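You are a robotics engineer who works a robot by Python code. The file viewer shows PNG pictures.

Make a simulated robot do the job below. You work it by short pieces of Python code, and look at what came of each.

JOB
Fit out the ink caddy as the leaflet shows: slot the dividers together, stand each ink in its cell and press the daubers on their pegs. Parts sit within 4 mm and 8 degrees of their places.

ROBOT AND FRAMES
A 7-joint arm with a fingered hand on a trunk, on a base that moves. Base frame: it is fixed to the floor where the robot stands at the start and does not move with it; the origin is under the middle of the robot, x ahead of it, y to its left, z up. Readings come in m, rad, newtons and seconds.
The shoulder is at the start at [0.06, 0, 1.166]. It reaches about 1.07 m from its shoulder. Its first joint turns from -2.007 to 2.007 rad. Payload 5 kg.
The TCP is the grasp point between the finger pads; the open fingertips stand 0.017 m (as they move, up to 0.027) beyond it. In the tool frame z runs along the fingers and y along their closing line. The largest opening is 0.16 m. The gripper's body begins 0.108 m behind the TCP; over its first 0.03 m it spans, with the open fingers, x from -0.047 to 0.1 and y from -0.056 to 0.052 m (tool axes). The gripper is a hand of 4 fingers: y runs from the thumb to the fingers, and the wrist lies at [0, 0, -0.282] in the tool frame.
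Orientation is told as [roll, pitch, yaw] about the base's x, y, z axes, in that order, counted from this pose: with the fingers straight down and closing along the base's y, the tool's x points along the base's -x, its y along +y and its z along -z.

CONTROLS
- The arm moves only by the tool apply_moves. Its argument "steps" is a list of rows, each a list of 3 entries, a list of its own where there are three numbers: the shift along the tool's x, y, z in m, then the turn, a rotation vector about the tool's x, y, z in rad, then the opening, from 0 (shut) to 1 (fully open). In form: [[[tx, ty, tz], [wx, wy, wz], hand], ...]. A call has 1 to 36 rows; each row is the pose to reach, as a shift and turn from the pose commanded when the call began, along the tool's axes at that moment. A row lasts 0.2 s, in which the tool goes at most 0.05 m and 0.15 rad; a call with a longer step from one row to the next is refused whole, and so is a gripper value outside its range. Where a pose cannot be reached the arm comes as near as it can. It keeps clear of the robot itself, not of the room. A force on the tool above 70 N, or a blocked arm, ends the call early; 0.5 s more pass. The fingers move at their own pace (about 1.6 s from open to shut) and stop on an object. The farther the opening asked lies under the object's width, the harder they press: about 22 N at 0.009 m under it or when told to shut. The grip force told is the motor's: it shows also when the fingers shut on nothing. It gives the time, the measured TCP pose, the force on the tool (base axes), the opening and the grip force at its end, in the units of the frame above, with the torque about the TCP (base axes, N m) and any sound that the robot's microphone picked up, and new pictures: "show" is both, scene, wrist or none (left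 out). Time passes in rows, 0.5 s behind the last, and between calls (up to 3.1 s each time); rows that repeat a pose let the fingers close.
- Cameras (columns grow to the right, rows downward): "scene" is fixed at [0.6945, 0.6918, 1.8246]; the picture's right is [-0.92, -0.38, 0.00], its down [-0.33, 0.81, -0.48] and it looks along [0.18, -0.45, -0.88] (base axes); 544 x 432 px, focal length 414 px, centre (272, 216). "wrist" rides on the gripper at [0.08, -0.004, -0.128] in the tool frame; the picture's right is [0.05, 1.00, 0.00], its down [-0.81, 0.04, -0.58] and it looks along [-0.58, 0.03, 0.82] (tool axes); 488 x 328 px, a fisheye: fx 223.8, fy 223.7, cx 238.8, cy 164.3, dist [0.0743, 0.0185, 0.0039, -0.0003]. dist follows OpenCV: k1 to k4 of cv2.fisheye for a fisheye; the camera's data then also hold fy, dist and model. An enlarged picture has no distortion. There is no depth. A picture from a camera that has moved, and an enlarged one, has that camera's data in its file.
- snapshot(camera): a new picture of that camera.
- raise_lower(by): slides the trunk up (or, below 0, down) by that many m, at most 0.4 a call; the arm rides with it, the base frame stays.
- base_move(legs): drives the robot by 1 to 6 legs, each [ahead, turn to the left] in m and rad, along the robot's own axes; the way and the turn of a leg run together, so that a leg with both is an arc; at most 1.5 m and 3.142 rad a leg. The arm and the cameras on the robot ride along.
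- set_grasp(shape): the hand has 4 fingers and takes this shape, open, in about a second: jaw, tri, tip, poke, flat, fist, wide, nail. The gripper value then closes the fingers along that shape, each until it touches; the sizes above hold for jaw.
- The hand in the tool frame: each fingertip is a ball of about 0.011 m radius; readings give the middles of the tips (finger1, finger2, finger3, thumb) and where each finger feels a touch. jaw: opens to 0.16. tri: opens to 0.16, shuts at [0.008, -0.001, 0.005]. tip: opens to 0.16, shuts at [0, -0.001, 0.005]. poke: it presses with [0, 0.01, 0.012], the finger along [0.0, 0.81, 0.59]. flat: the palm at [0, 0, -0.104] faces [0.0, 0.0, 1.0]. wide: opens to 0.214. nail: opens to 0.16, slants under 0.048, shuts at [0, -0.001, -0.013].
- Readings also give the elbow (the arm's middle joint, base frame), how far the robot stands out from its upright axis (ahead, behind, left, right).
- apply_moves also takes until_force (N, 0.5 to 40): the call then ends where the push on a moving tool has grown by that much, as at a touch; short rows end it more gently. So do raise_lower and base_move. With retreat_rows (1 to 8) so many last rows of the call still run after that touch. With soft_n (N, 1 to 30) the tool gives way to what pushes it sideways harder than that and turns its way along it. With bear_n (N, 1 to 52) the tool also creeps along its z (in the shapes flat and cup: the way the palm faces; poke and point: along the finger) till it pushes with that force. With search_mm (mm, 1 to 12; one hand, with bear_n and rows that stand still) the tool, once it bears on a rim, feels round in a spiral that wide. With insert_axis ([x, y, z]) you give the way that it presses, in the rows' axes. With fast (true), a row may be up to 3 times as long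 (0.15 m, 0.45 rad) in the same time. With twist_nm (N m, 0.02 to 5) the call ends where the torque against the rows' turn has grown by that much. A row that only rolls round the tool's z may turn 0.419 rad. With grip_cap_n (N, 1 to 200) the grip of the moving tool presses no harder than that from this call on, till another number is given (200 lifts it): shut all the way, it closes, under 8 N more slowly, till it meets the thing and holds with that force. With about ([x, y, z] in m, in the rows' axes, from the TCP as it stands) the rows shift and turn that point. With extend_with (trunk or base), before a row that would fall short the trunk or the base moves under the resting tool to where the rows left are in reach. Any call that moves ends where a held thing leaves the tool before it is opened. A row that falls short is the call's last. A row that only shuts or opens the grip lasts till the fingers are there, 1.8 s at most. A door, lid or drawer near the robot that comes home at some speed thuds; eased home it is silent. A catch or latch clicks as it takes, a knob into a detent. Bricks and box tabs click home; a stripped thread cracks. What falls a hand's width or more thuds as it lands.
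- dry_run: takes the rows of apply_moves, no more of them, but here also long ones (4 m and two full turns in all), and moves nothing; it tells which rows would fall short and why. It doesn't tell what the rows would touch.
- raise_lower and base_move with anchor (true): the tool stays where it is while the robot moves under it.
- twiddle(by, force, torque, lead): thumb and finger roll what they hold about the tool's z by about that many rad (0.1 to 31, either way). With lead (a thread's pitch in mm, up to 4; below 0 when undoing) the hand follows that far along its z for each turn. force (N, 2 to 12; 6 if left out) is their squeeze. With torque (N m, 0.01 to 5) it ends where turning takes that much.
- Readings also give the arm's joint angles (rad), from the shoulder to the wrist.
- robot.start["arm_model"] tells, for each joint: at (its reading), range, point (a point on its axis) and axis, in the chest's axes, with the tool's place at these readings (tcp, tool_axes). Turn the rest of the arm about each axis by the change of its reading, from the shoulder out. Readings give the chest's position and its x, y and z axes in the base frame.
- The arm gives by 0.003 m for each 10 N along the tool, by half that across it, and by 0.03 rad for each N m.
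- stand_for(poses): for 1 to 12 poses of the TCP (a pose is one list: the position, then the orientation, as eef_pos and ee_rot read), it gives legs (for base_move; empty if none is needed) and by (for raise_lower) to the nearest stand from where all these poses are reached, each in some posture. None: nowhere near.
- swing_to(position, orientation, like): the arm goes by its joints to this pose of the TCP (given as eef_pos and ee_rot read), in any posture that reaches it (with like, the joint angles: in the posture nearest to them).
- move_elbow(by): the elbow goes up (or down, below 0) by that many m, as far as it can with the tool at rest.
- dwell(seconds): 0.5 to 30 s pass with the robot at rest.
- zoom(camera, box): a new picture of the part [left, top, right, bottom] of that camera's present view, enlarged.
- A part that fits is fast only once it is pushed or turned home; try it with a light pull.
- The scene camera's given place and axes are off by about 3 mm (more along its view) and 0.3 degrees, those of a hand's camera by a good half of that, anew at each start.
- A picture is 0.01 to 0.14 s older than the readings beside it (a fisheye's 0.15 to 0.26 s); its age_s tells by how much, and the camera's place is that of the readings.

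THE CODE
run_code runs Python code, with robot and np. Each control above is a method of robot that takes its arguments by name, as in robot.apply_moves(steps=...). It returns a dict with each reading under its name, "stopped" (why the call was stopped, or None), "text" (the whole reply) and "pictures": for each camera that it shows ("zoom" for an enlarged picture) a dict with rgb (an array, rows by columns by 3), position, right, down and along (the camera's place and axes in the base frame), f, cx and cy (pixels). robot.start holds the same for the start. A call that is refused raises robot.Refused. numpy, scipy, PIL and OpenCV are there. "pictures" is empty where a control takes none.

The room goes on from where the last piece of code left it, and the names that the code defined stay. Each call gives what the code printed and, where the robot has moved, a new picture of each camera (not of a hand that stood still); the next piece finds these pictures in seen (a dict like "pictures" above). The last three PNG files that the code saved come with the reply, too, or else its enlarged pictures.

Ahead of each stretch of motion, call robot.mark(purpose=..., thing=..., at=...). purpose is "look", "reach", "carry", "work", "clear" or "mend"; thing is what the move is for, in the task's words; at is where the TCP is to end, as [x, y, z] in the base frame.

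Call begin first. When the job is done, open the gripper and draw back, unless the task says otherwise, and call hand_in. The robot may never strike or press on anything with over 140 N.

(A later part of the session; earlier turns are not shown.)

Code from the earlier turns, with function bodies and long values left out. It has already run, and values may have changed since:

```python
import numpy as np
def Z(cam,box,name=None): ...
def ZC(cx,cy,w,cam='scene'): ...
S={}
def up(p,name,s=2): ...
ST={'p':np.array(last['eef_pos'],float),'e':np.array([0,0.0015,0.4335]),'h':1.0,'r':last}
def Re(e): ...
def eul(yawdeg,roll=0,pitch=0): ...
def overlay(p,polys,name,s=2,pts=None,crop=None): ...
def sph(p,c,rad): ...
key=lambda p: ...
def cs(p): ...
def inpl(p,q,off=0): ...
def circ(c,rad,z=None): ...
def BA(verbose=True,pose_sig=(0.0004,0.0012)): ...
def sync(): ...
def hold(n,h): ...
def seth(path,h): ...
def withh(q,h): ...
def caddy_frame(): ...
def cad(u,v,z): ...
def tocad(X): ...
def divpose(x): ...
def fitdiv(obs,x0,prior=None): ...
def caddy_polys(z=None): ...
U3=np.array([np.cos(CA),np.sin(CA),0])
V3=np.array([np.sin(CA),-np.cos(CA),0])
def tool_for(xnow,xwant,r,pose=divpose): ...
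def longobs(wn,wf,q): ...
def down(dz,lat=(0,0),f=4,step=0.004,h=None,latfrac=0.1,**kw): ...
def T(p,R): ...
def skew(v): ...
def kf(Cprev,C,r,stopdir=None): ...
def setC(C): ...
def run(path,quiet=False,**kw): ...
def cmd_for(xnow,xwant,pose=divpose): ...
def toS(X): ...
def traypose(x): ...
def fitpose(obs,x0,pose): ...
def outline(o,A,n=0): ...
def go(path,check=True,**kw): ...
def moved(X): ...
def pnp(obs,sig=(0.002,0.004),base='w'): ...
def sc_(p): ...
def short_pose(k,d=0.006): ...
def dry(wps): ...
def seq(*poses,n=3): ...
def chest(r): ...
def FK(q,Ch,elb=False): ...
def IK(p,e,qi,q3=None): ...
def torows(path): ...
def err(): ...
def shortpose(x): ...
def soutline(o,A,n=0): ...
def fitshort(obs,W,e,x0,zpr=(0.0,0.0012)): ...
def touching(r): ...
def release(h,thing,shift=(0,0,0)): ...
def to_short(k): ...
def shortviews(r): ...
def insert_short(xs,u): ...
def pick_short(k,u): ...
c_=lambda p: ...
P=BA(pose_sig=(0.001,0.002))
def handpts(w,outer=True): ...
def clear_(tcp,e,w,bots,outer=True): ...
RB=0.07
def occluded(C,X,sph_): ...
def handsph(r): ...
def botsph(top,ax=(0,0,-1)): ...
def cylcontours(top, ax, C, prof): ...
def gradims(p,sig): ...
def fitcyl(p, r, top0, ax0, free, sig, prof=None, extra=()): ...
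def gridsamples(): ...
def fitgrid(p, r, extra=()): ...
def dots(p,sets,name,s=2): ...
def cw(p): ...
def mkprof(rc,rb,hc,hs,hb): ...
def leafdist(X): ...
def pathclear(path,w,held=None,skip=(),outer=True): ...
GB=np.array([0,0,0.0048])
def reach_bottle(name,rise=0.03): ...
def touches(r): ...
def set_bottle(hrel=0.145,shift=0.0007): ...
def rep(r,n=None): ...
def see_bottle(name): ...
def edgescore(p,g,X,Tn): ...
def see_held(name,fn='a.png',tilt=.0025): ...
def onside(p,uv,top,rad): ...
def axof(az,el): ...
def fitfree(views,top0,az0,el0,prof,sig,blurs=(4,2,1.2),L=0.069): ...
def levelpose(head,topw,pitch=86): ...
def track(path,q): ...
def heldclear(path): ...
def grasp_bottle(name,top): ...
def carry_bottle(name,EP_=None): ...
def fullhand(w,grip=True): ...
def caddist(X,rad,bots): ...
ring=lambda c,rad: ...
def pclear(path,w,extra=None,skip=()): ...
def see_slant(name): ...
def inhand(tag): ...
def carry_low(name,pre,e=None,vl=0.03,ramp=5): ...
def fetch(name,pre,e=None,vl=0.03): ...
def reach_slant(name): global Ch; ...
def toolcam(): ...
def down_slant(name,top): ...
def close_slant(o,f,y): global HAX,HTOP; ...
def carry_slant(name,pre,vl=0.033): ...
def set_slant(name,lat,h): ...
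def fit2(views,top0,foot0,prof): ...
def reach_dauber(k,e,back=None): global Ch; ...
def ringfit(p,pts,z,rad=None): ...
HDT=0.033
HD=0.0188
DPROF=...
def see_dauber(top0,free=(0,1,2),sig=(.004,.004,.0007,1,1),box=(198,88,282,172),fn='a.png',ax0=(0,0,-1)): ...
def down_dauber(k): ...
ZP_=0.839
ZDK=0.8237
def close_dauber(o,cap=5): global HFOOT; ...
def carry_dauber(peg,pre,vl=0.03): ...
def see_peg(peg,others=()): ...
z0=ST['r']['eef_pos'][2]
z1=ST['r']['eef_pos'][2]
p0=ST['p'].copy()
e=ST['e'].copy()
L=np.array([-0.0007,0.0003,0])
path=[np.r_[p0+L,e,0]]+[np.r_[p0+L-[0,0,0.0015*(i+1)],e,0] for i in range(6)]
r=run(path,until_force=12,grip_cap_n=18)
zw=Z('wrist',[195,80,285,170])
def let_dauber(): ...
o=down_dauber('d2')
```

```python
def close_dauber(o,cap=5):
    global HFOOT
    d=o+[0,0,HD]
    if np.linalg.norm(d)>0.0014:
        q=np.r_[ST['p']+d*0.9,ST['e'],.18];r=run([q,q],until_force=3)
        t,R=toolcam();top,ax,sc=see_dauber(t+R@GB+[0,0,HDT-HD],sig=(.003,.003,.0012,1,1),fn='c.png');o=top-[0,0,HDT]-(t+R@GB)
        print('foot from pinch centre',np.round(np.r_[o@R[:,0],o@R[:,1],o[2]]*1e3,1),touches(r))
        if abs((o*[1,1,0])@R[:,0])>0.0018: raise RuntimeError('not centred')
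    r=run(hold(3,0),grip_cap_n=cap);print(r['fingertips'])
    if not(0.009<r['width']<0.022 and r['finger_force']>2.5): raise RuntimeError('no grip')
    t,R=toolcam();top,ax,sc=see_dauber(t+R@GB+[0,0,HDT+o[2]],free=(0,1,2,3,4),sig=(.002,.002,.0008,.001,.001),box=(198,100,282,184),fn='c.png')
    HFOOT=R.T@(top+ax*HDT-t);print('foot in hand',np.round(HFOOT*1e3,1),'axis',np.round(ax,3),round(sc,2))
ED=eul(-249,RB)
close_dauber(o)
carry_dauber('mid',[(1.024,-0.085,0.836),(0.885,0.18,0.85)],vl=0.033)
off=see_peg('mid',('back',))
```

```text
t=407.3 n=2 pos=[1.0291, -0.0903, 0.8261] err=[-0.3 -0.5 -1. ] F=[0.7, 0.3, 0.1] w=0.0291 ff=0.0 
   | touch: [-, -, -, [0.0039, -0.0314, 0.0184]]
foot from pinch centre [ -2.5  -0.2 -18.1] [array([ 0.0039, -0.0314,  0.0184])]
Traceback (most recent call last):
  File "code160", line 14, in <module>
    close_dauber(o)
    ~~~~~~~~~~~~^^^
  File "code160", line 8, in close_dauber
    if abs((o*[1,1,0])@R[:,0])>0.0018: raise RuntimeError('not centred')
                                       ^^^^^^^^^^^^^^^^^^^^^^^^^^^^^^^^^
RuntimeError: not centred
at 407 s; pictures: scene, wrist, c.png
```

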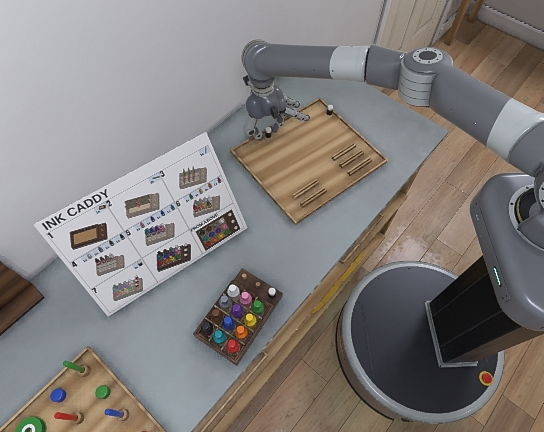

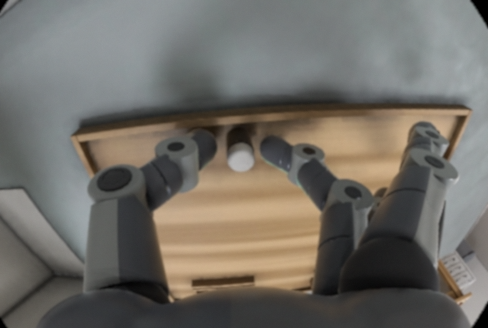

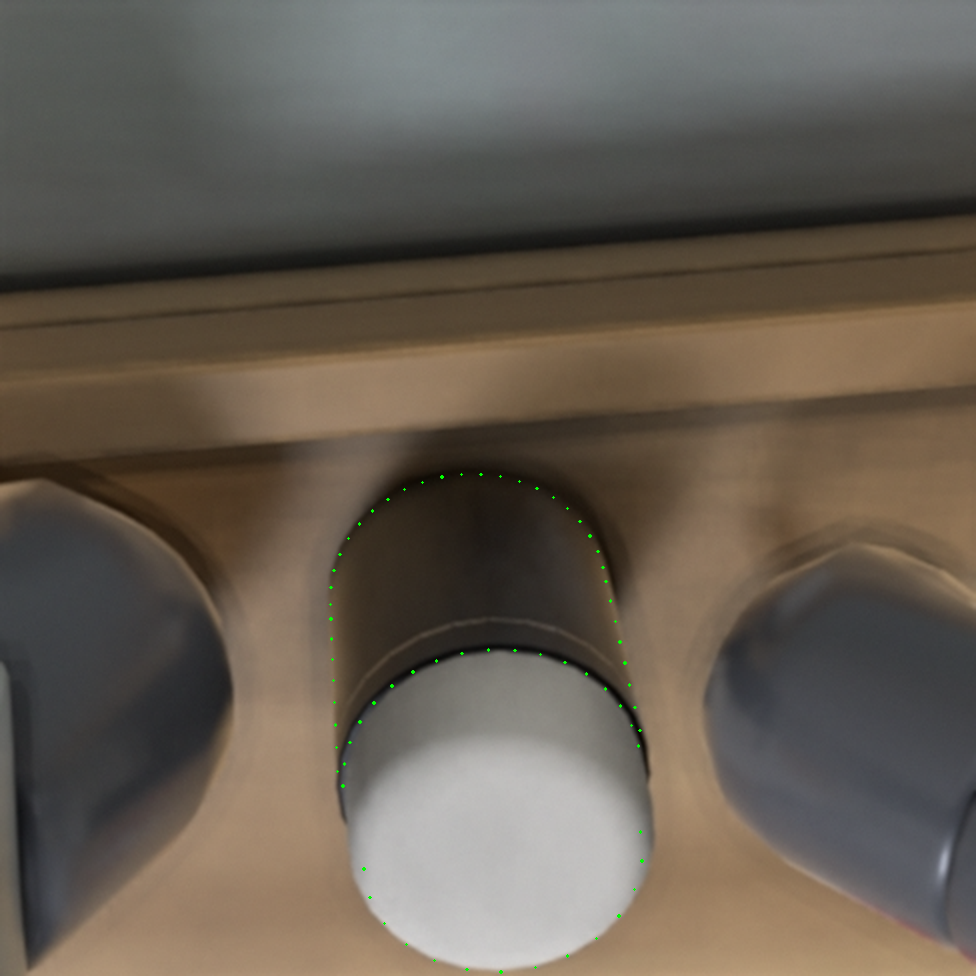

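```python
R=Re(ST['e']);q=np.r_[ST['p']+R[:,0]*(-0.0024)+[0,0,0.001],ST['e'],.18];r=run([q,q])
t,R=toolcam();top,ax,sc=see_dauber(t+R@GB+[0,0,HDT-HD],sig=(.003,.003,.0012,1,1),fn='c.png');o=top-[0,0,HDT]-(t+R@GB)
print('foot from pinch centre',np.round(np.r_[o@R[:,0],o@R[:,1],o[2]]*1e3,1),touches(r))
if abs(o@R[:,0])<0.0014:
    close_dauber(np.array([0,0,np.clip(o[2],-HD-.0013,-HD+.0013)]))
    carry_dauber('mid',[(1.024,-0.085,0.836),(0.885,0.18,0.85)],vl=0.033)
    off=see_peg('mid',('back',))
```

```text
t=407.9 n=2 pos=[1.027, -0.0878, 0.8287] err=[-0.5  0.6  0.9] F=[0.2, -0.2, -0.5] w=0.0291 ff=0.1 
foot from pinch centre [  1.5   1.4 -17.8] []
at 408 s; pictures: scene, wrist, c.png
```

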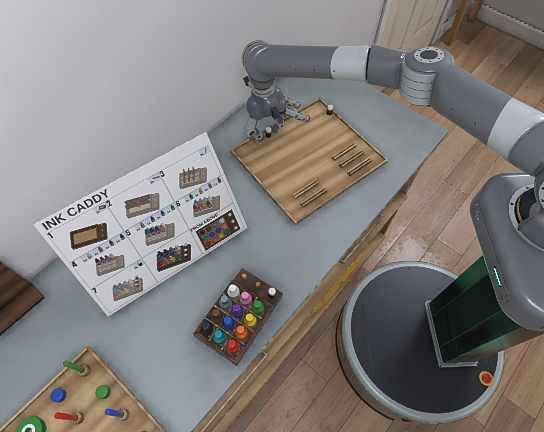

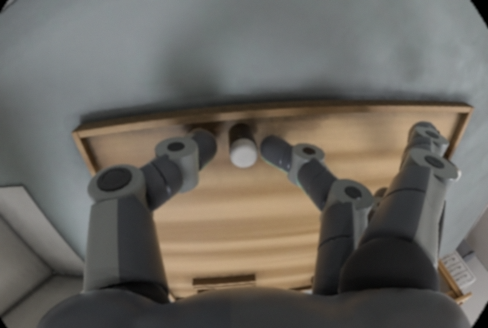

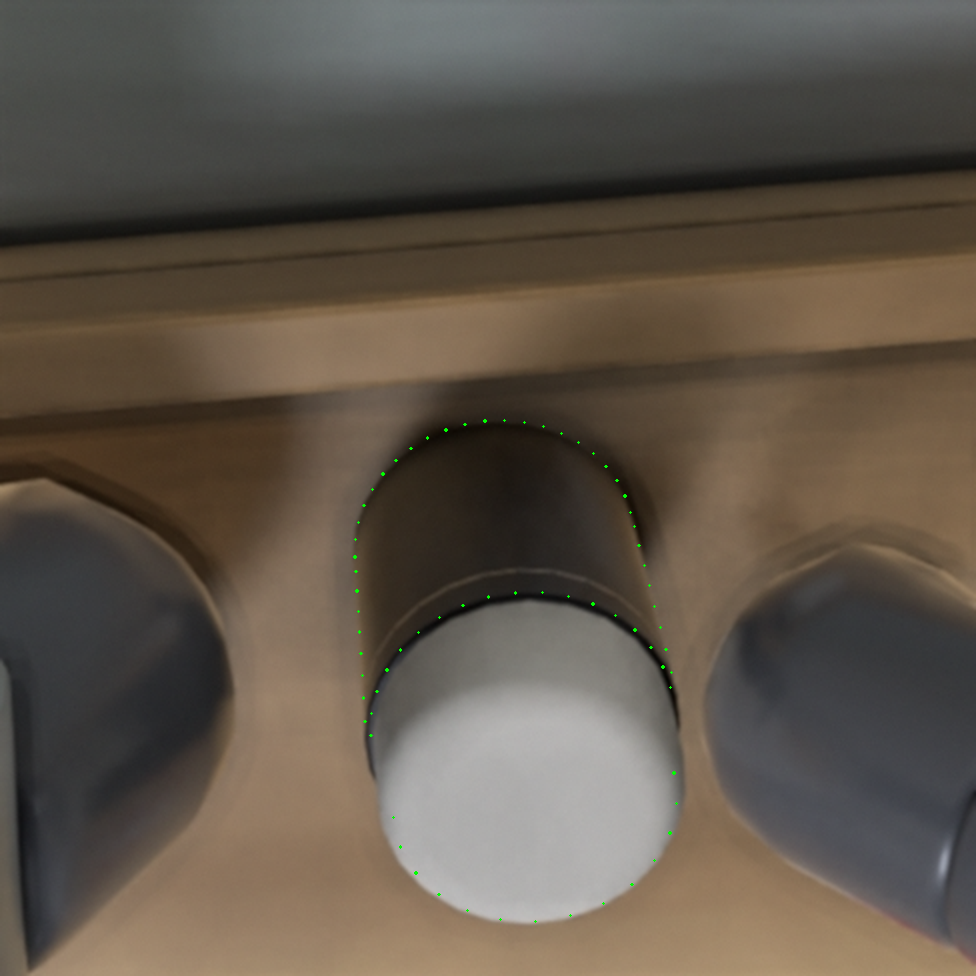

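```python
R=Re(ST['e']);q=np.r_[ST['p']+R[:,0]*0.0006+R[:,1]*[1,1,0]*0.0018,ST['e'],.18];q2=q.copy();q2[6]=0
r=run([q,q2,q2,q2],grip_cap_n=5);print(r['fingertips'])
assert 0.009<r['width']<0.022 and r['finger_force']>2.5
t,R=toolcam();top,ax,sc=see_dauber(t+R@GB+[0,0,HDT-0.0185],free=(0,1,2,3,4),sig=(.002,.002,.0008,.001,.001),box=(198,100,282,184),fn='b.png')
HFOOT=R.T@(top+ax*HDT-t);print('foot in hand',np.round(HFOOT*1e3,1),'axis',np.round(ax,3),round(sc,2))
if abs(HFOOT[0])<0.0025 and np.hypot(*ax[:2])<0.06:
    carry_dauber('mid',[(1.024,-0.085,0.836),(0.885,0.18,0.85)],vl=0.033)
    off=see_peg('mid',('back',))
```

```text
t=409.8 n=4 pos=[1.0262, -0.0906, 0.8275] err=[-0.6 -0.4 -0.5] F=[0.8, -0.5, -0.5] w=0.0147 ff=5.3 
   | touch: [-, [0.0005, 0.0088, 0.0046], -, [-0.0006, -0.0102, 0.0039]]
[[0.0303, 0.107, -0.0017], [0.0002, 0.017, 0.0059], [-0.0298, 0.1069, -0.0011], [-0.0004, -0.0199, 0.0042]]
foot in hand [ 1.  -1.6 23. ] axis [ 0.04  -0.028 -0.999] 2.36
rows 25 {'rim': 16.5, 'deck': 20.3, 'div': 9.7, 'peg': 5.0, 'bot': 8.2, 'leaf': 44.5}
t=415.1 n=25 pos=[0.8595, 0.3857, 0.8657] err=[-0.8  3.2 -1.3] F=[-0.8, 0.0, -0.7] w=0.0148 ff=4.9 
   | touch: [-, [0.0003, 0.0078, 0.0053], -, [0.0005, -0.0085, 0.0041]]
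[[0.0302, 0.1003, 0.0018], [0.0002, 0.017, 0.0059], [-0.0297, 0.1007, 0.0019], [-0.0004, -0.0199, 0.0042]] [0.853, 1.518, 1.26, 1.709, 2.091, -1.545, 1.354]
mid peg - map [1.8 1.9 0. ] 2.35
back peg - map [1.5 2.  0. ] 2.9
foot in hand [ 0.4 -1.5 22.8] foot - peg top [ 0.2 -2.3  4.1] lean [ 0.6 -0.3 33. ] 2.77
at 415 s; pictures: scene, wrist, b.png, c.png, a.png
```

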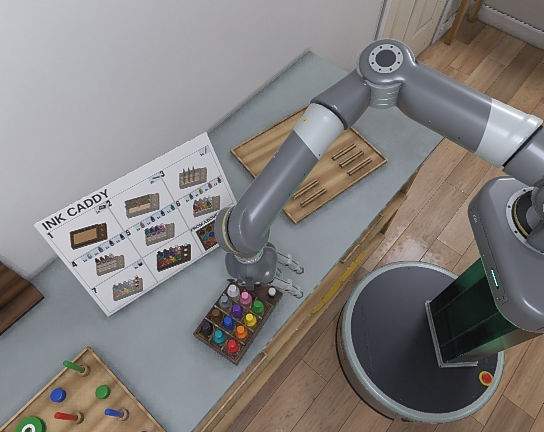

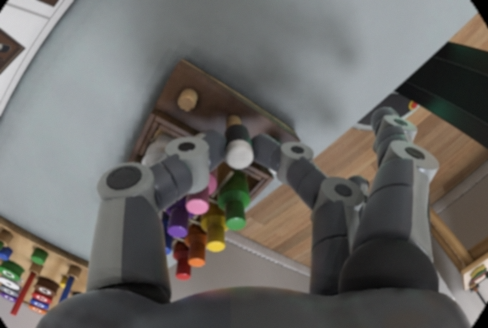

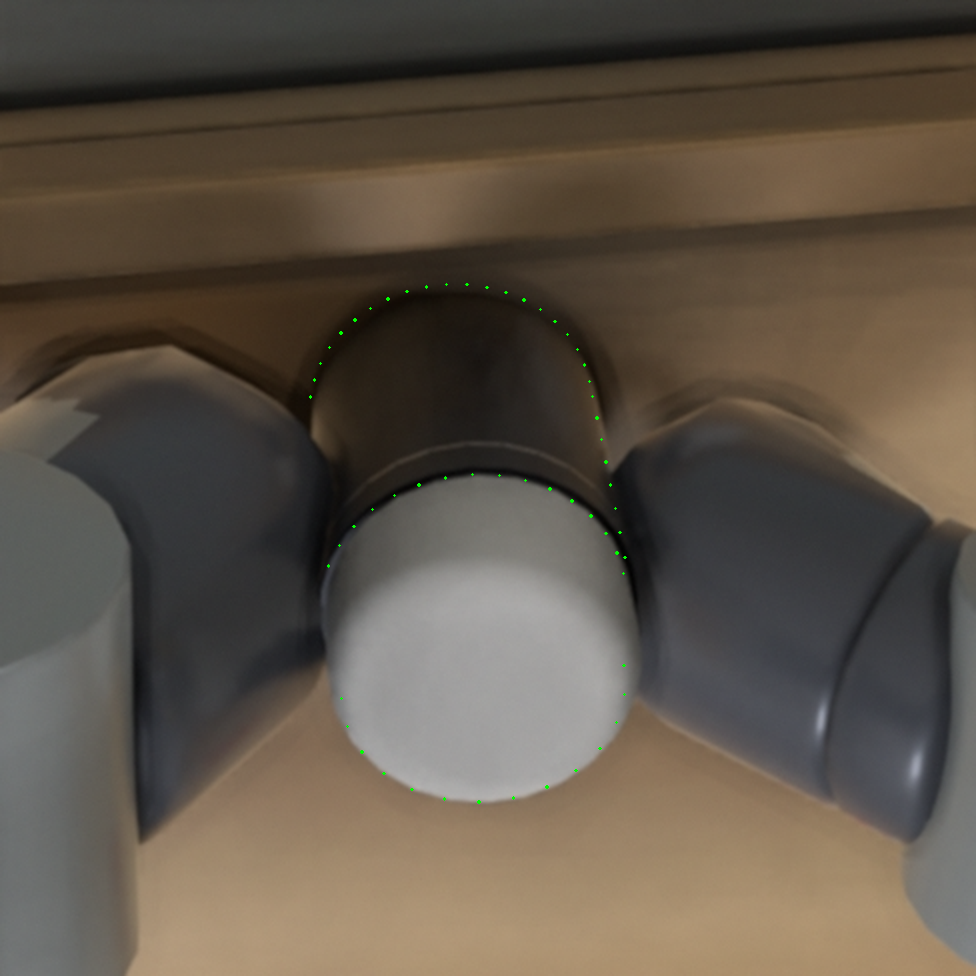

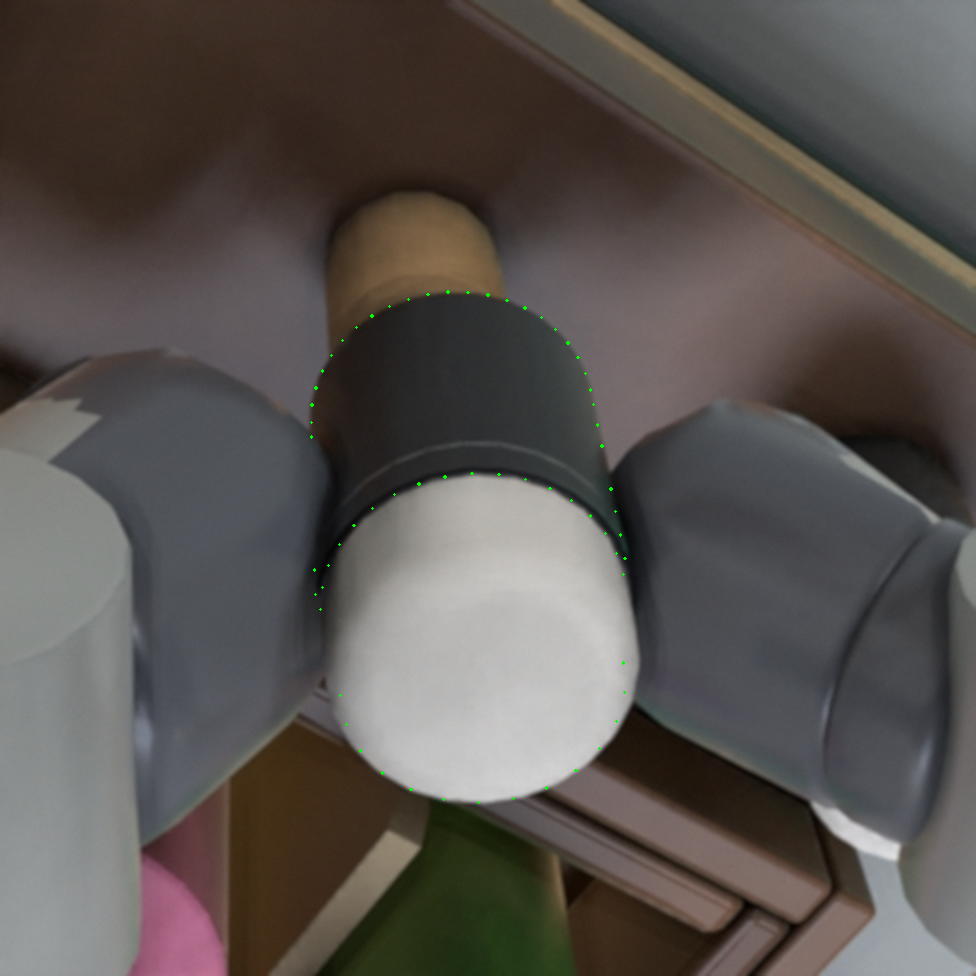

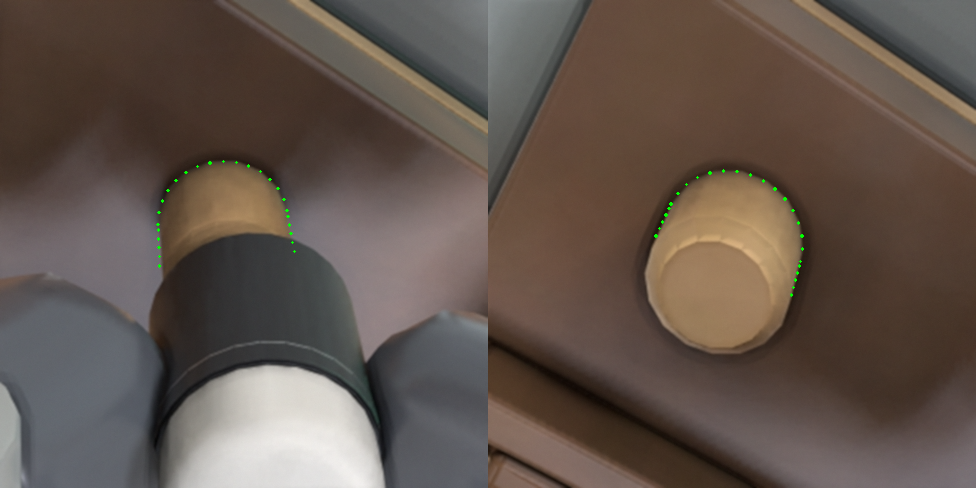

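```python
def on_peg(lat,h):
    z0=ST['r']['eef_pos'][2];p0=ST['p'].copy();e=ST['e'].copy();L=lat[0]*U3+lat[1]*V3;D=h+ZP_-ZDK
    robot.mark(purpose='work',thing='dauber',at=(p0+L-[0,0,D]).tolist())
    path=[np.r_[p0+L,e,0]]+[np.r_[p0+L-[0,0,z],e,0] for z in np.linspace(0.0015,D-0.001,9)]
    r=go(path,until_force=2.5);went=z0-r['eef_pos'][2];print('went',round(went,4),'of',round(D,4))
    if went<h+0.007: raise RuntimeError('not on the peg')
    p0=ST['p'].copy();e=ST['e'].copy();F=np.array(r['force']);L=np.clip(F*[1,1,0]*0.0003,-.0007,.0007)
    n=int(np.ceil((D-went+0.0065)/0.0015))
    r=run([np.r_[p0+L,e,0]]+[np.r_[p0+L-[0,0,0.0015*(i+1)],e,0] for i in range(n)],until_force=12,grip_cap_n=18)
    print('went',round(z0-r['eef_pos'][2],4),'heard',r.get('heard'));return r
try: r=on_peg((-0.0003,0.0019),off[2])
finally: zw=Z('wrist',[180,70,300,190]);up(zw,'a.png')
```

```text
t=417.0 n=10 pos=[0.8623, 0.3829, 0.8604] err=[0.3 0.7 0. ] F=[0.5, 0.4, 0.6] w=0.0149 ff=5.2 STOP stopped in row 7: the force on the tool 
   | touch: [-, [0.0014, 0.0077, 0.0048], -, [-0.0002, -0.0096, 0.0027]]
went 0.0053 of 0.0194
Traceback (most recent call last):
  File "code163", line 11, in <module>
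    try: r=on_peg((-0.0003,0.0019),off[2])
           ~~~~~~^^^^^^^^^^^^^^^^^^^^^^^^^
  File "code163", line 6, in on_peg
    if went<h+0.007: raise RuntimeError('not on the peg')
                     ^^^^^^^^^^^^^^^^^^^^^^^^^^^^^^^^^^^^
RuntimeError: not on the peg
at 417 s; pictures: scene, wrist, a.png
```

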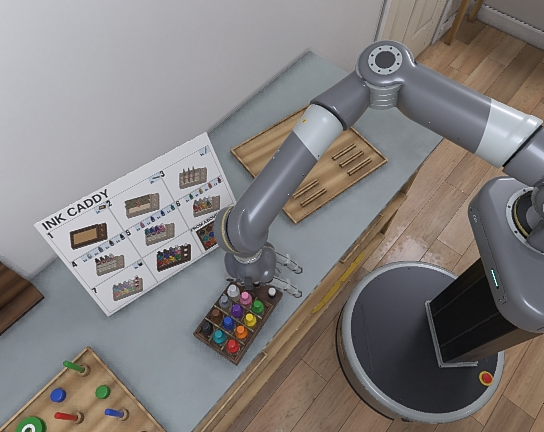

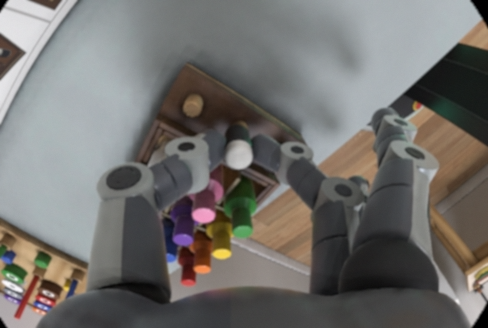

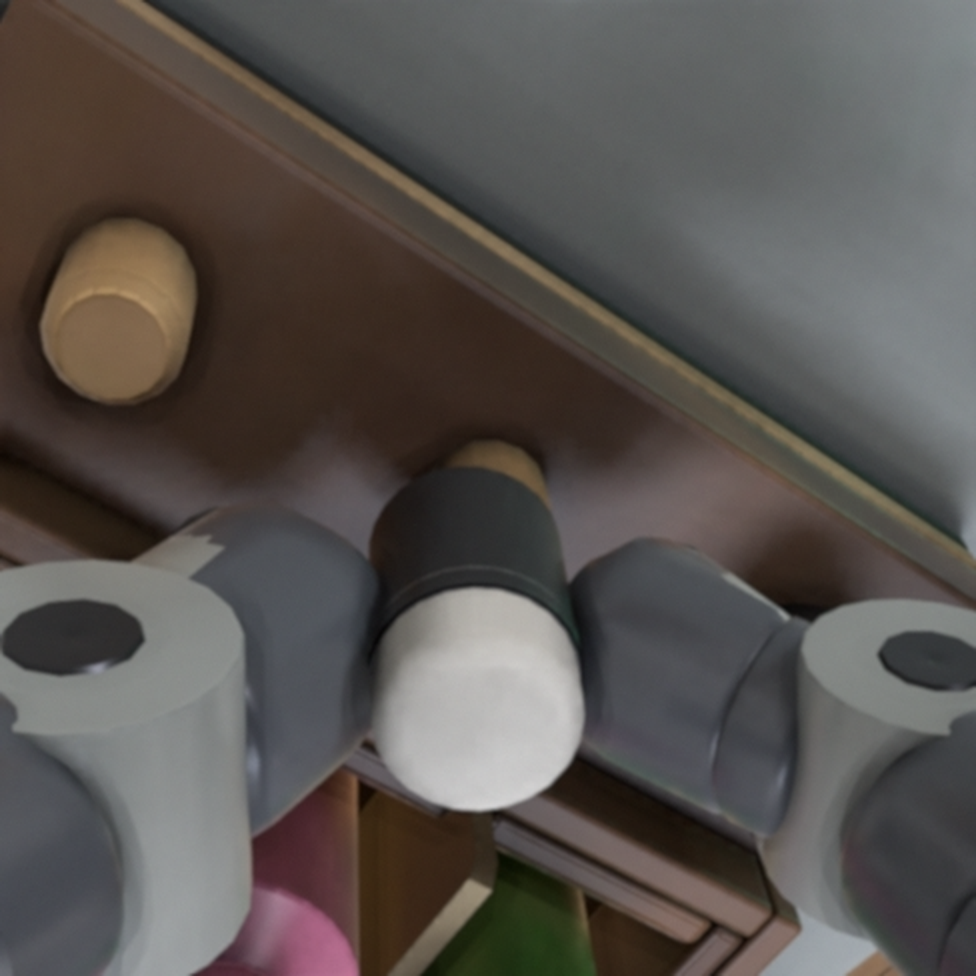

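```python
off=see_peg('mid',('back',));print(err())
```

```text
mid peg - map [0.5 0.4 0. ] 2.29
back peg - map [0.5 1.  0. ] 2.93
foot in hand [ 0.1 -1.2 22.8] foot - peg top [ 0.6  3.2 -0.8] lean [ 0.9  0.2 33. ] 2.78
[ 0.0002  0.0006 -0.    ]
at 417 s; pictures: c.png, a.png
```

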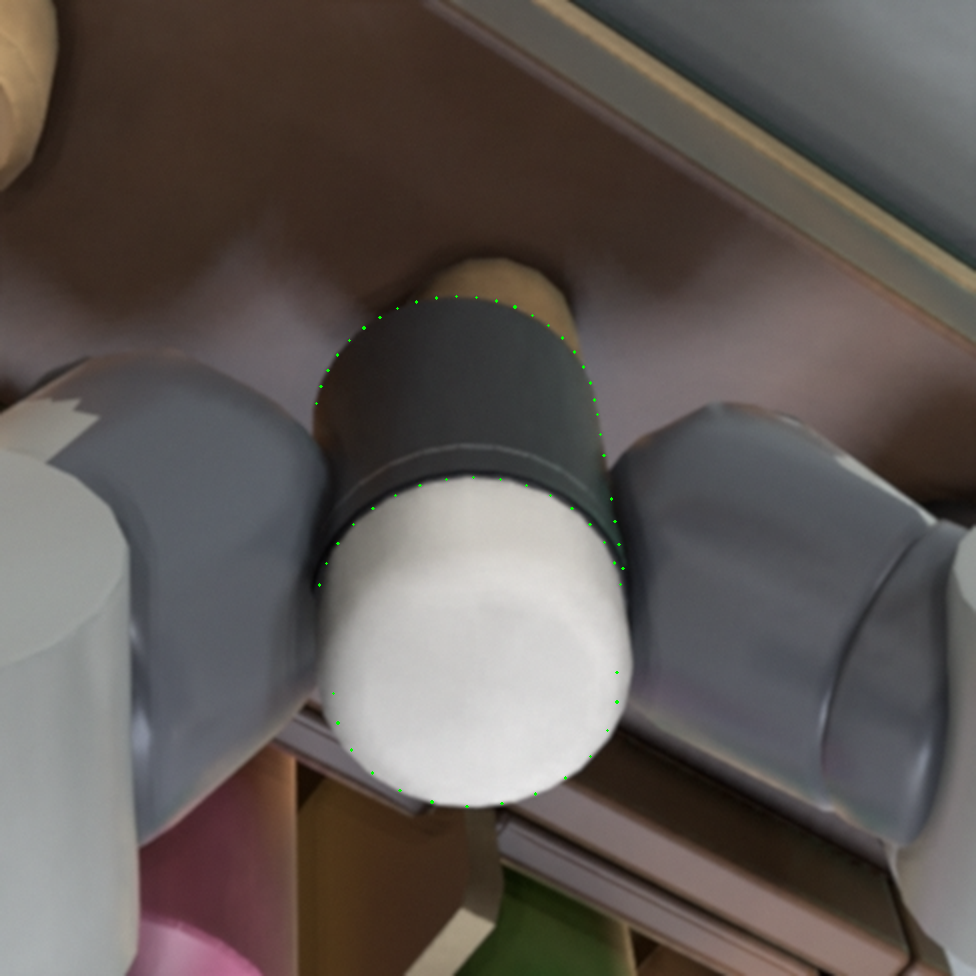

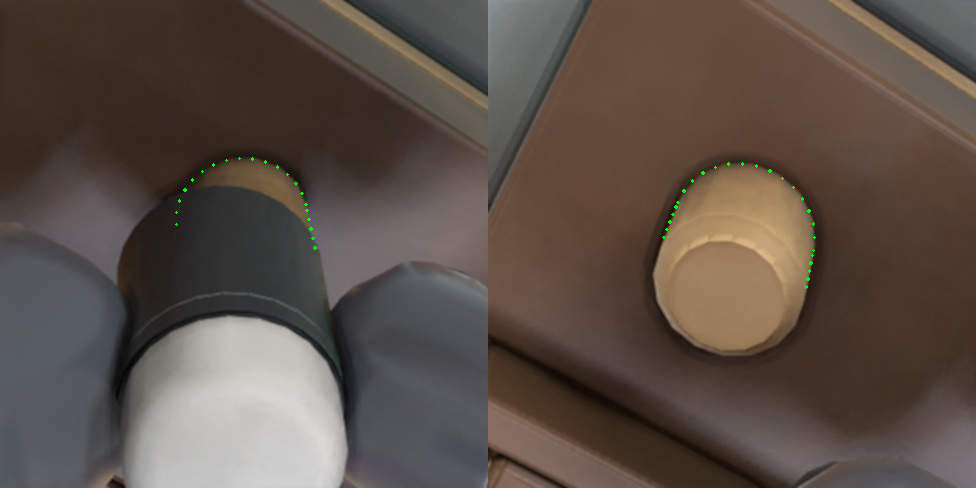

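```python
z0=ST['r']['eef_pos'][2];p0=ST['p'].copy();e=ST['e'].copy();L=-0.0005*U3-0.0029*V3
path=[np.r_[p0+L*f-[0,0,z],e,0] for f,z in((.35,0),(.7,.0003),(1,.0008),(1,.0018))]+[np.r_[p0+L-[0,0,z],e,0] for z in np.linspace(0.0035,0.0135,6)]
r=go(path,until_force=3.5);went=z0-r['eef_pos'][2];print('went',went)
zw=Z('wrist',[180,70,300,190]);up(zw,'a.png')
```

```text
t=419.4 n=10 pos=[0.8587, 0.3826, 0.8453] err=[-0.4  0.3 -1.6] F=[-0.6, 0.6, 0.9] w=0.0149 ff=4.8 
   | touch: [-, [0.001, 0.0081, 0.0049], -, [0.0006, -0.01, 0.0037]]
went 0.015100000000000002
at 419 s; pictures: scene, wrist, a.png
```

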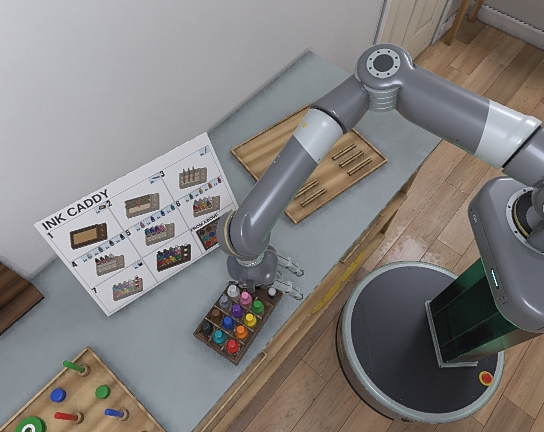

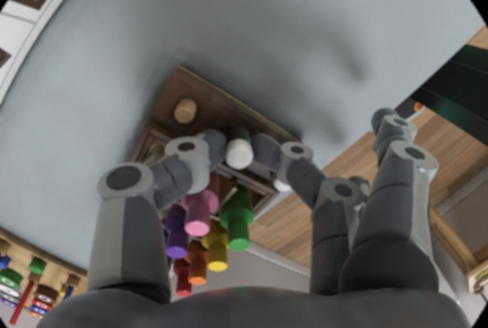

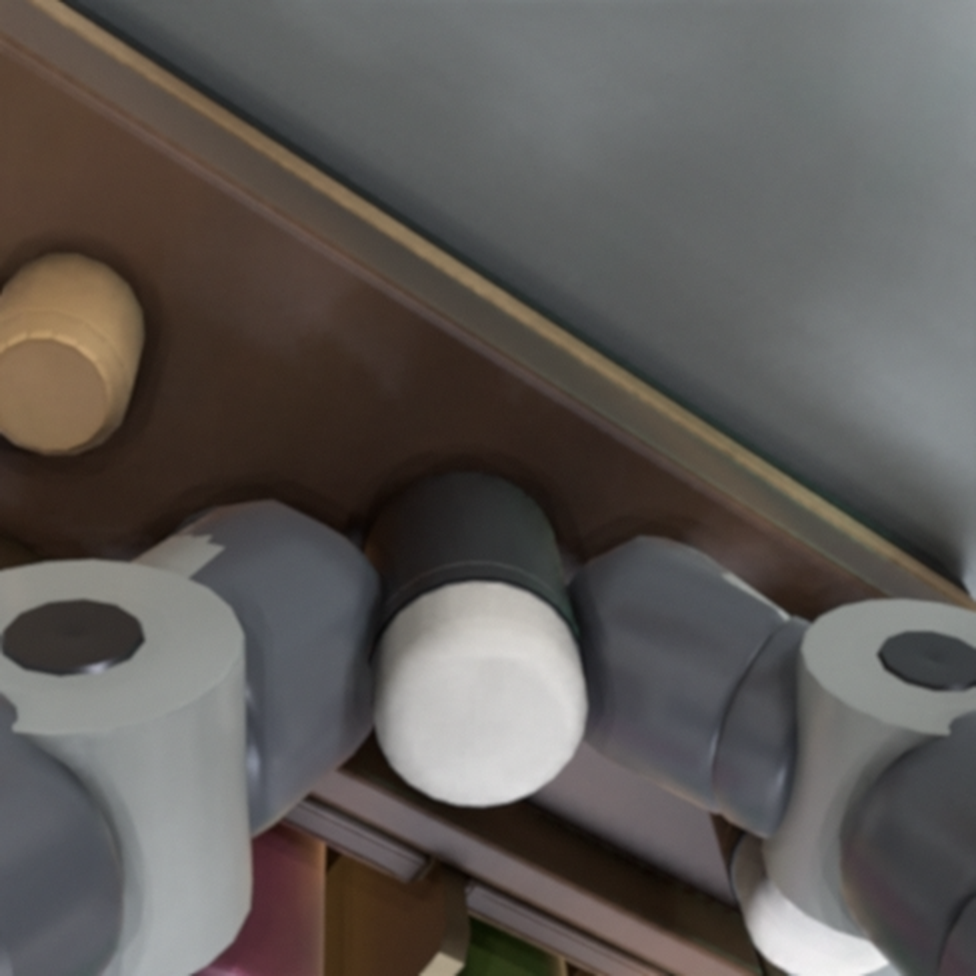

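```python
def press_home():
    z1=ST['r']['eef_pos'][2];p0=ST['p'].copy();e=ST['e'].copy()
    r=run([np.r_[p0,e,0]]+[np.r_[p0-[0,0,0.0015*(i+1)],e,0] for i in range(6)],until_force=12,grip_cap_n=18);print('went',z1-r['eef_pos'][2],'heard',r.get('heard'));return r
r=press_home()
zw=Z('wrist',[180,70,300,190]);up(zw,'a.png')
```

```text
t=421.7 n=7 pos=[0.8603, 0.3843, 0.8426] err=[1.2 1.9 0. ] F=[0.1, 0.0, 1.8] w=0.0142 ff=18.1 STOP stopped in row 7: the force on the tool 
   | touch: [-, [-0.0004, 0.009, 0.005], -, [0.0, -0.0092, 0.0032]]
   | heard: snap
went 0.0027000000000000357 heard snap
at 422 s; pictures: scene, wrist, a.png
```

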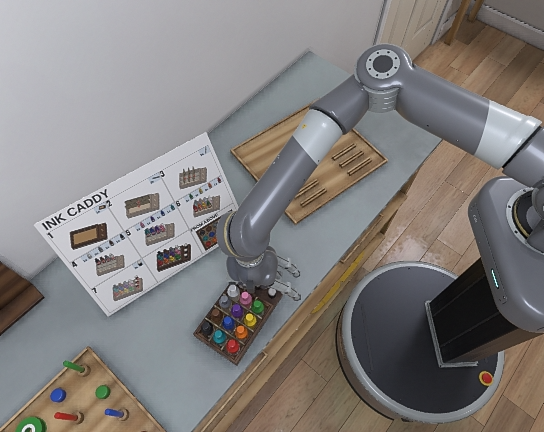

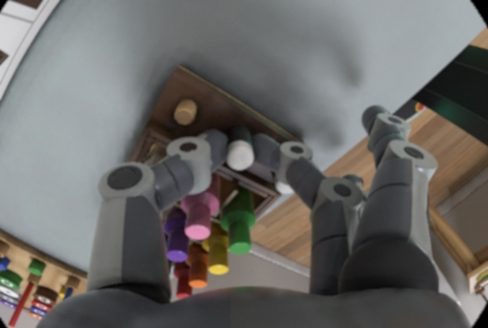

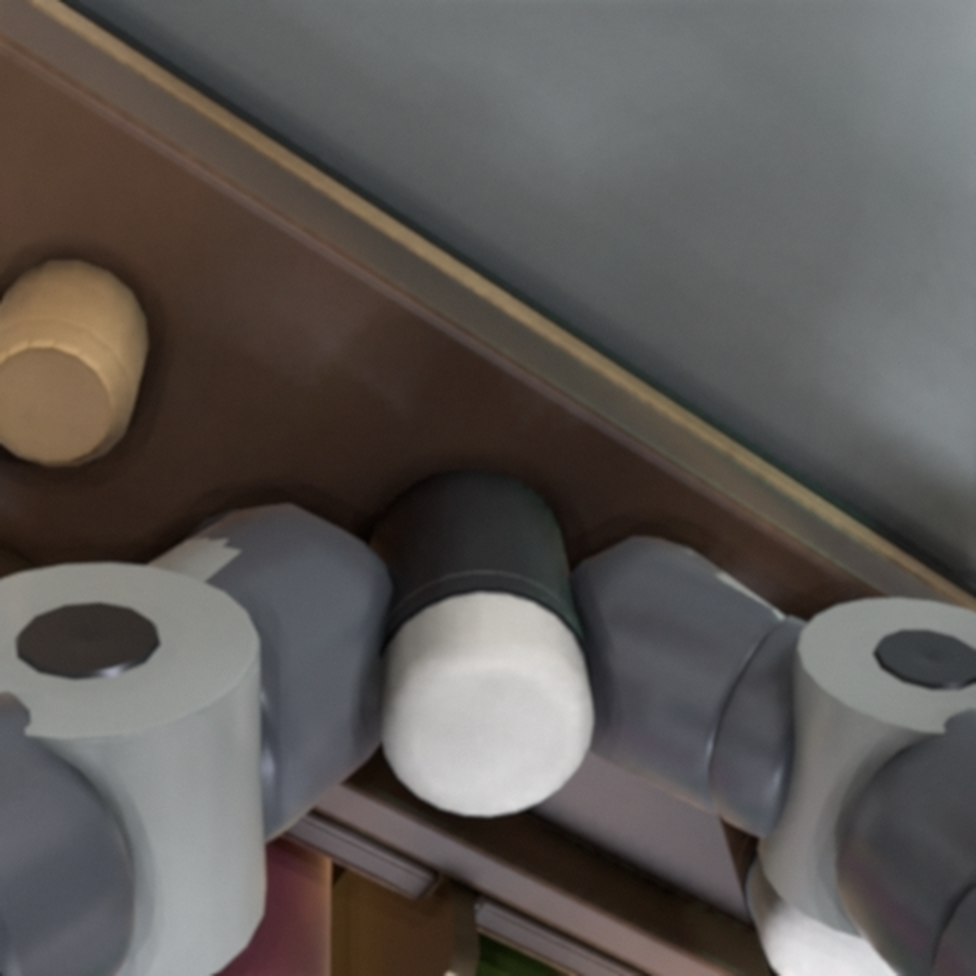

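```python
let_dauber()
P['d1'][:2]=[0.880,-0.2512]
reach_dauber('d1',eul(-299,RB))
S['last']=ZC(256,288,60);up(S['last'],'b.png')
o=down_dauber('d1')
```

```text
t=422.7 n=3 pos=[0.8591, 0.3814, 0.8441] err=[-0.2 -1.2  0. ] F=[-1.8, -2.1, 0.8] w=0.0261 ff=0.0 
   | touch: [-, -, -, [-0.0089, -0.0323, 0.0093]]
[[0.0299, 0.1109, -0.004], [-0.0002, 0.023, 0.0063], [-0.0303, 0.111, -0.0039], [0.0006, -0.0255, 0.0028]] [array([-0.0089, -0.0323,  0.0093])]
20 [0.09 0.05 0.03 0.1  0.06 0.02 0.06] 1.8148201390367298 [ 1.67  1.54  1.23  1.17  2.24 -1.6   0.88]
{'rim': 35.7, 'deck': 43.8, 'div': 27.0, 'peg': 31.2, 'bot': 17.8, 'leaf': 60.5}
t=427.2 n=20 pos=[0.8779, -0.2509, 0.865] err=[-2.4  0.5 -0.6] F=[-0.3, 0.9, -0.3] w=0.0288 ff=0.0 
[1.672, 1.538, 1.22, 1.175, 2.241, -1.578, 0.866] []
seen - map [ 1.7 -0.  -0.3] 2.33
t=429.0 n=5 pos=[0.8818, -0.2522, 0.8276] err=[ 0.2  0.3 -1.8] F=[0.0, 0.3, -0.1] w=0.0288 ff=0.1 
foot from pinch centre x,y,z [ -1.    1.4 -21.7] 2.08 []
at 429 s; pictures: scene, wrist, b.png, a.png, c.png
```

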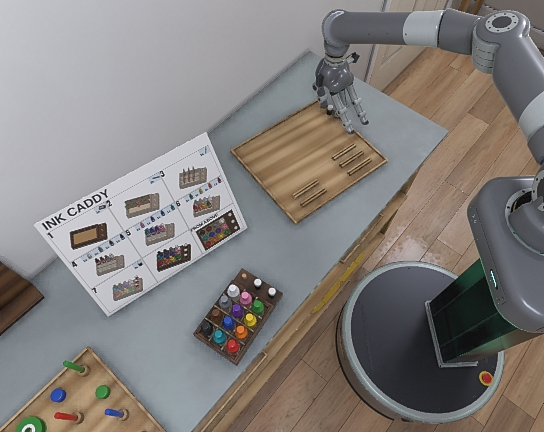

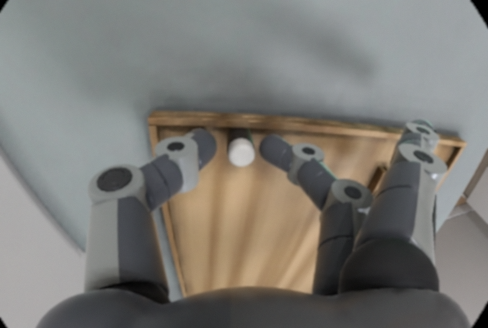

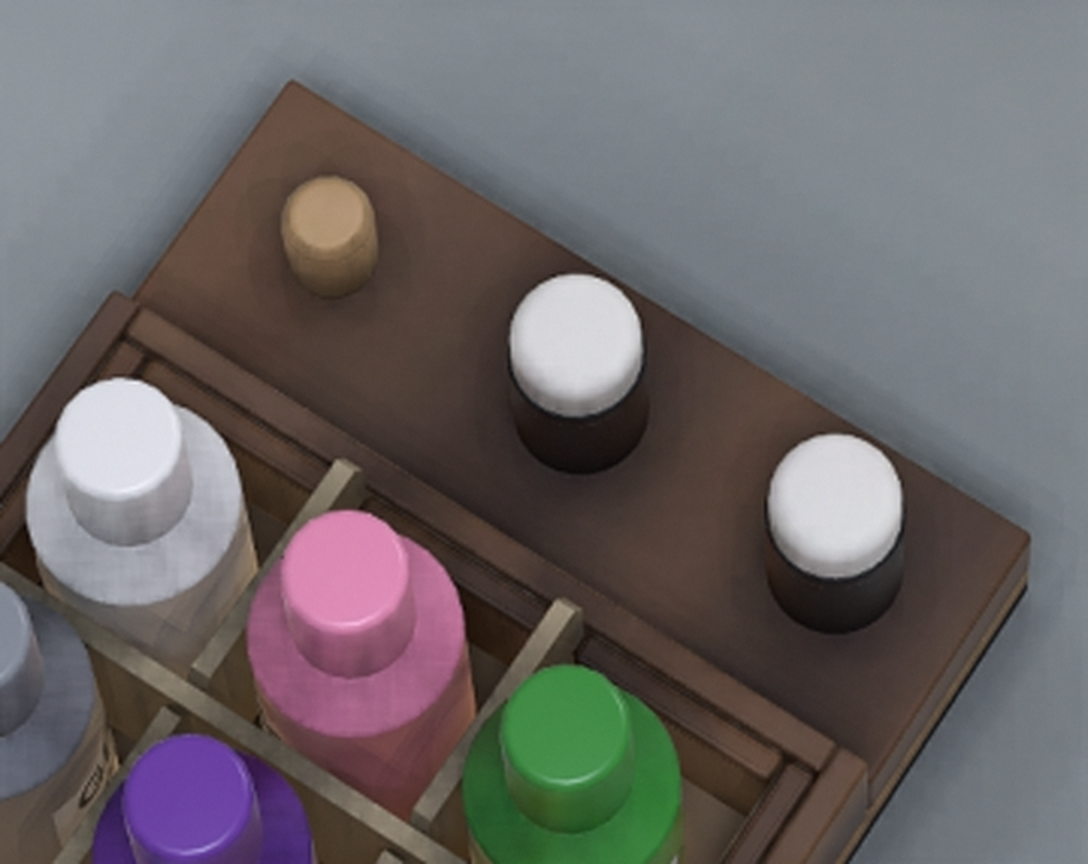

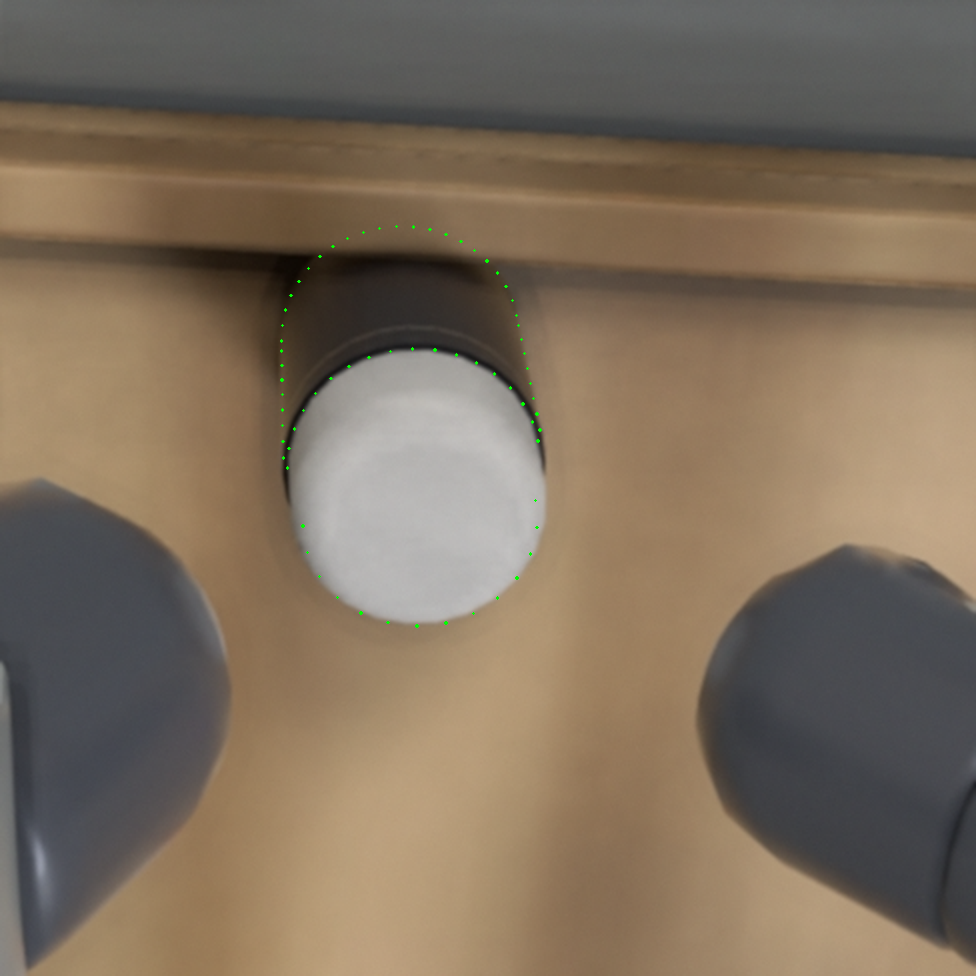

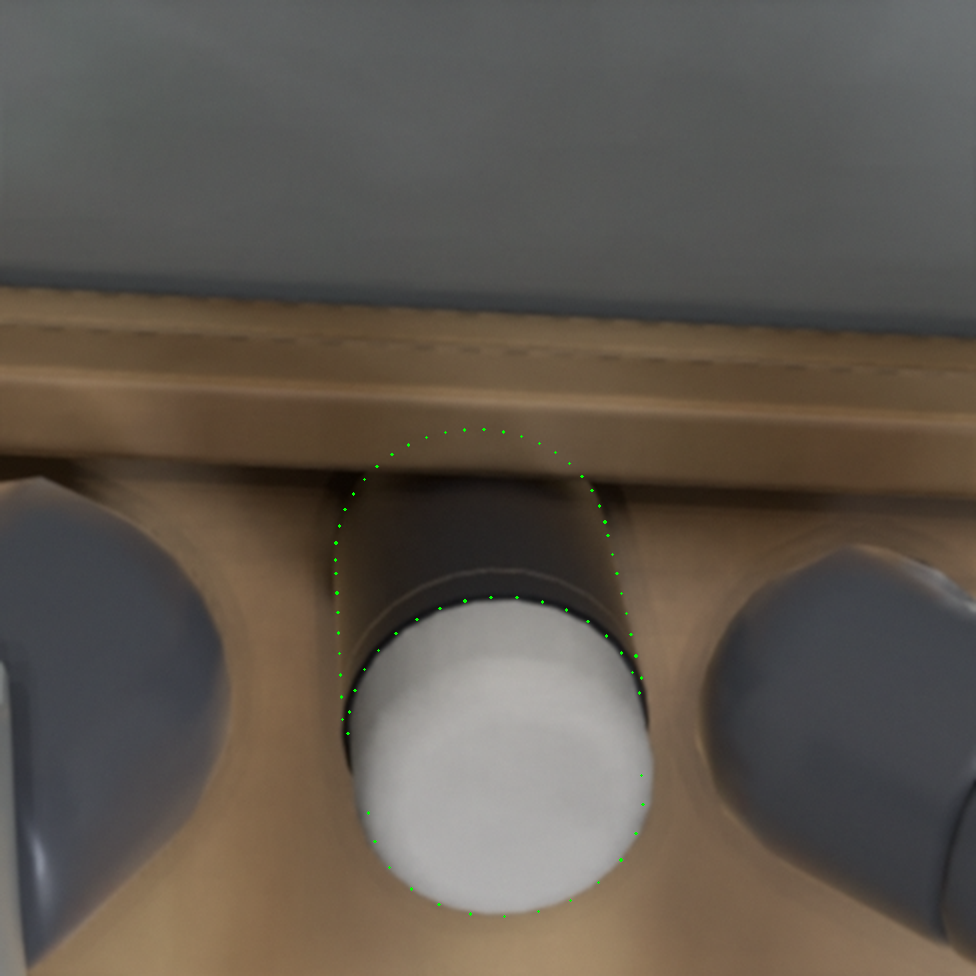

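```python
r=run(hold(3,0),grip_cap_n=5);print(r['fingertips'])
assert 0.009<r['width']<0.022 and r['finger_force']>2.5
t,R=toolcam();p=cw(Z('wrist',[198,100,282,184]))
top,ax,sc,X=fitcyl(p,r,t+R@GB+[0,0,HDT-0.0193],(0,0,-1),[0,1,2],[.002,.002,.0006,1,1],prof=DPROF[1:]);dots(p,[(X,(0,255,0))],'b.png')
HFOOT=R.T@(top+ax*HDT-t);print('foot in hand',np.round(HFOOT*1e3,1),round(sc,2))
ED=eul(-252,RB)
if abs(HFOOT[0])<0.0025:
    carry_dauber('back',[(0.882,-0.243,0.836),(0.89,0.15,0.85)],vl=0.034)
    off=see_peg('back')
```

```text
t=430.7 n=3 pos=[0.8818, -0.2522, 0.8279] err=[ 0.2  0.3 -1. ] F=[-0.3, -0.1, 0.2] w=0.0141 ff=5.1 
   | touch: [-, [0.0013, 0.009, 0.0043], -, [-0.0002, -0.0085, 0.0027]]
[[0.0296, 0.1091, -0.002], [0.0, 0.0173, 0.0067], [-0.0303, 0.1092, -0.0014], [-0.0007, -0.0195, 0.0043]]
foot in hand [-2.1 -1.1 24.1] 2.6
rows 28 {'rim': 18.9, 'deck': 20.3, 'div': 28.9, 'peg': 5.0, 'bot': 22.4, 'leaf': 43.4}
t=436.7 n=28 pos=[0.9035, 0.3721, 0.8703] err=[0.3 0.  2.2] F=[-0.7, 0.5, 0.1] w=0.014 ff=4.9 
   | touch: [-, [-0.0008, 0.0094, 0.0055], -, [-0.0001, -0.0088, 0.0039]]
[[0.0293, 0.1, 0.0024], [0.0, 0.0173, 0.0067], [-0.0302, 0.1059, -0.0002], [0.0002, -0.019, 0.0042]] [0.836, 1.497, 1.258, 1.574, 2.161, -1.552, 1.274]
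back peg - map [1.3 0.8 0. ] 2.16
foot in hand [-1.8 -1.2 23.8] foot - peg top [-1.5  1.5  8.3] lean [ 0.9 -0.6 33. ] 2.86
at 437 s; pictures: scene, wrist, b.png, c.png, a.png
```

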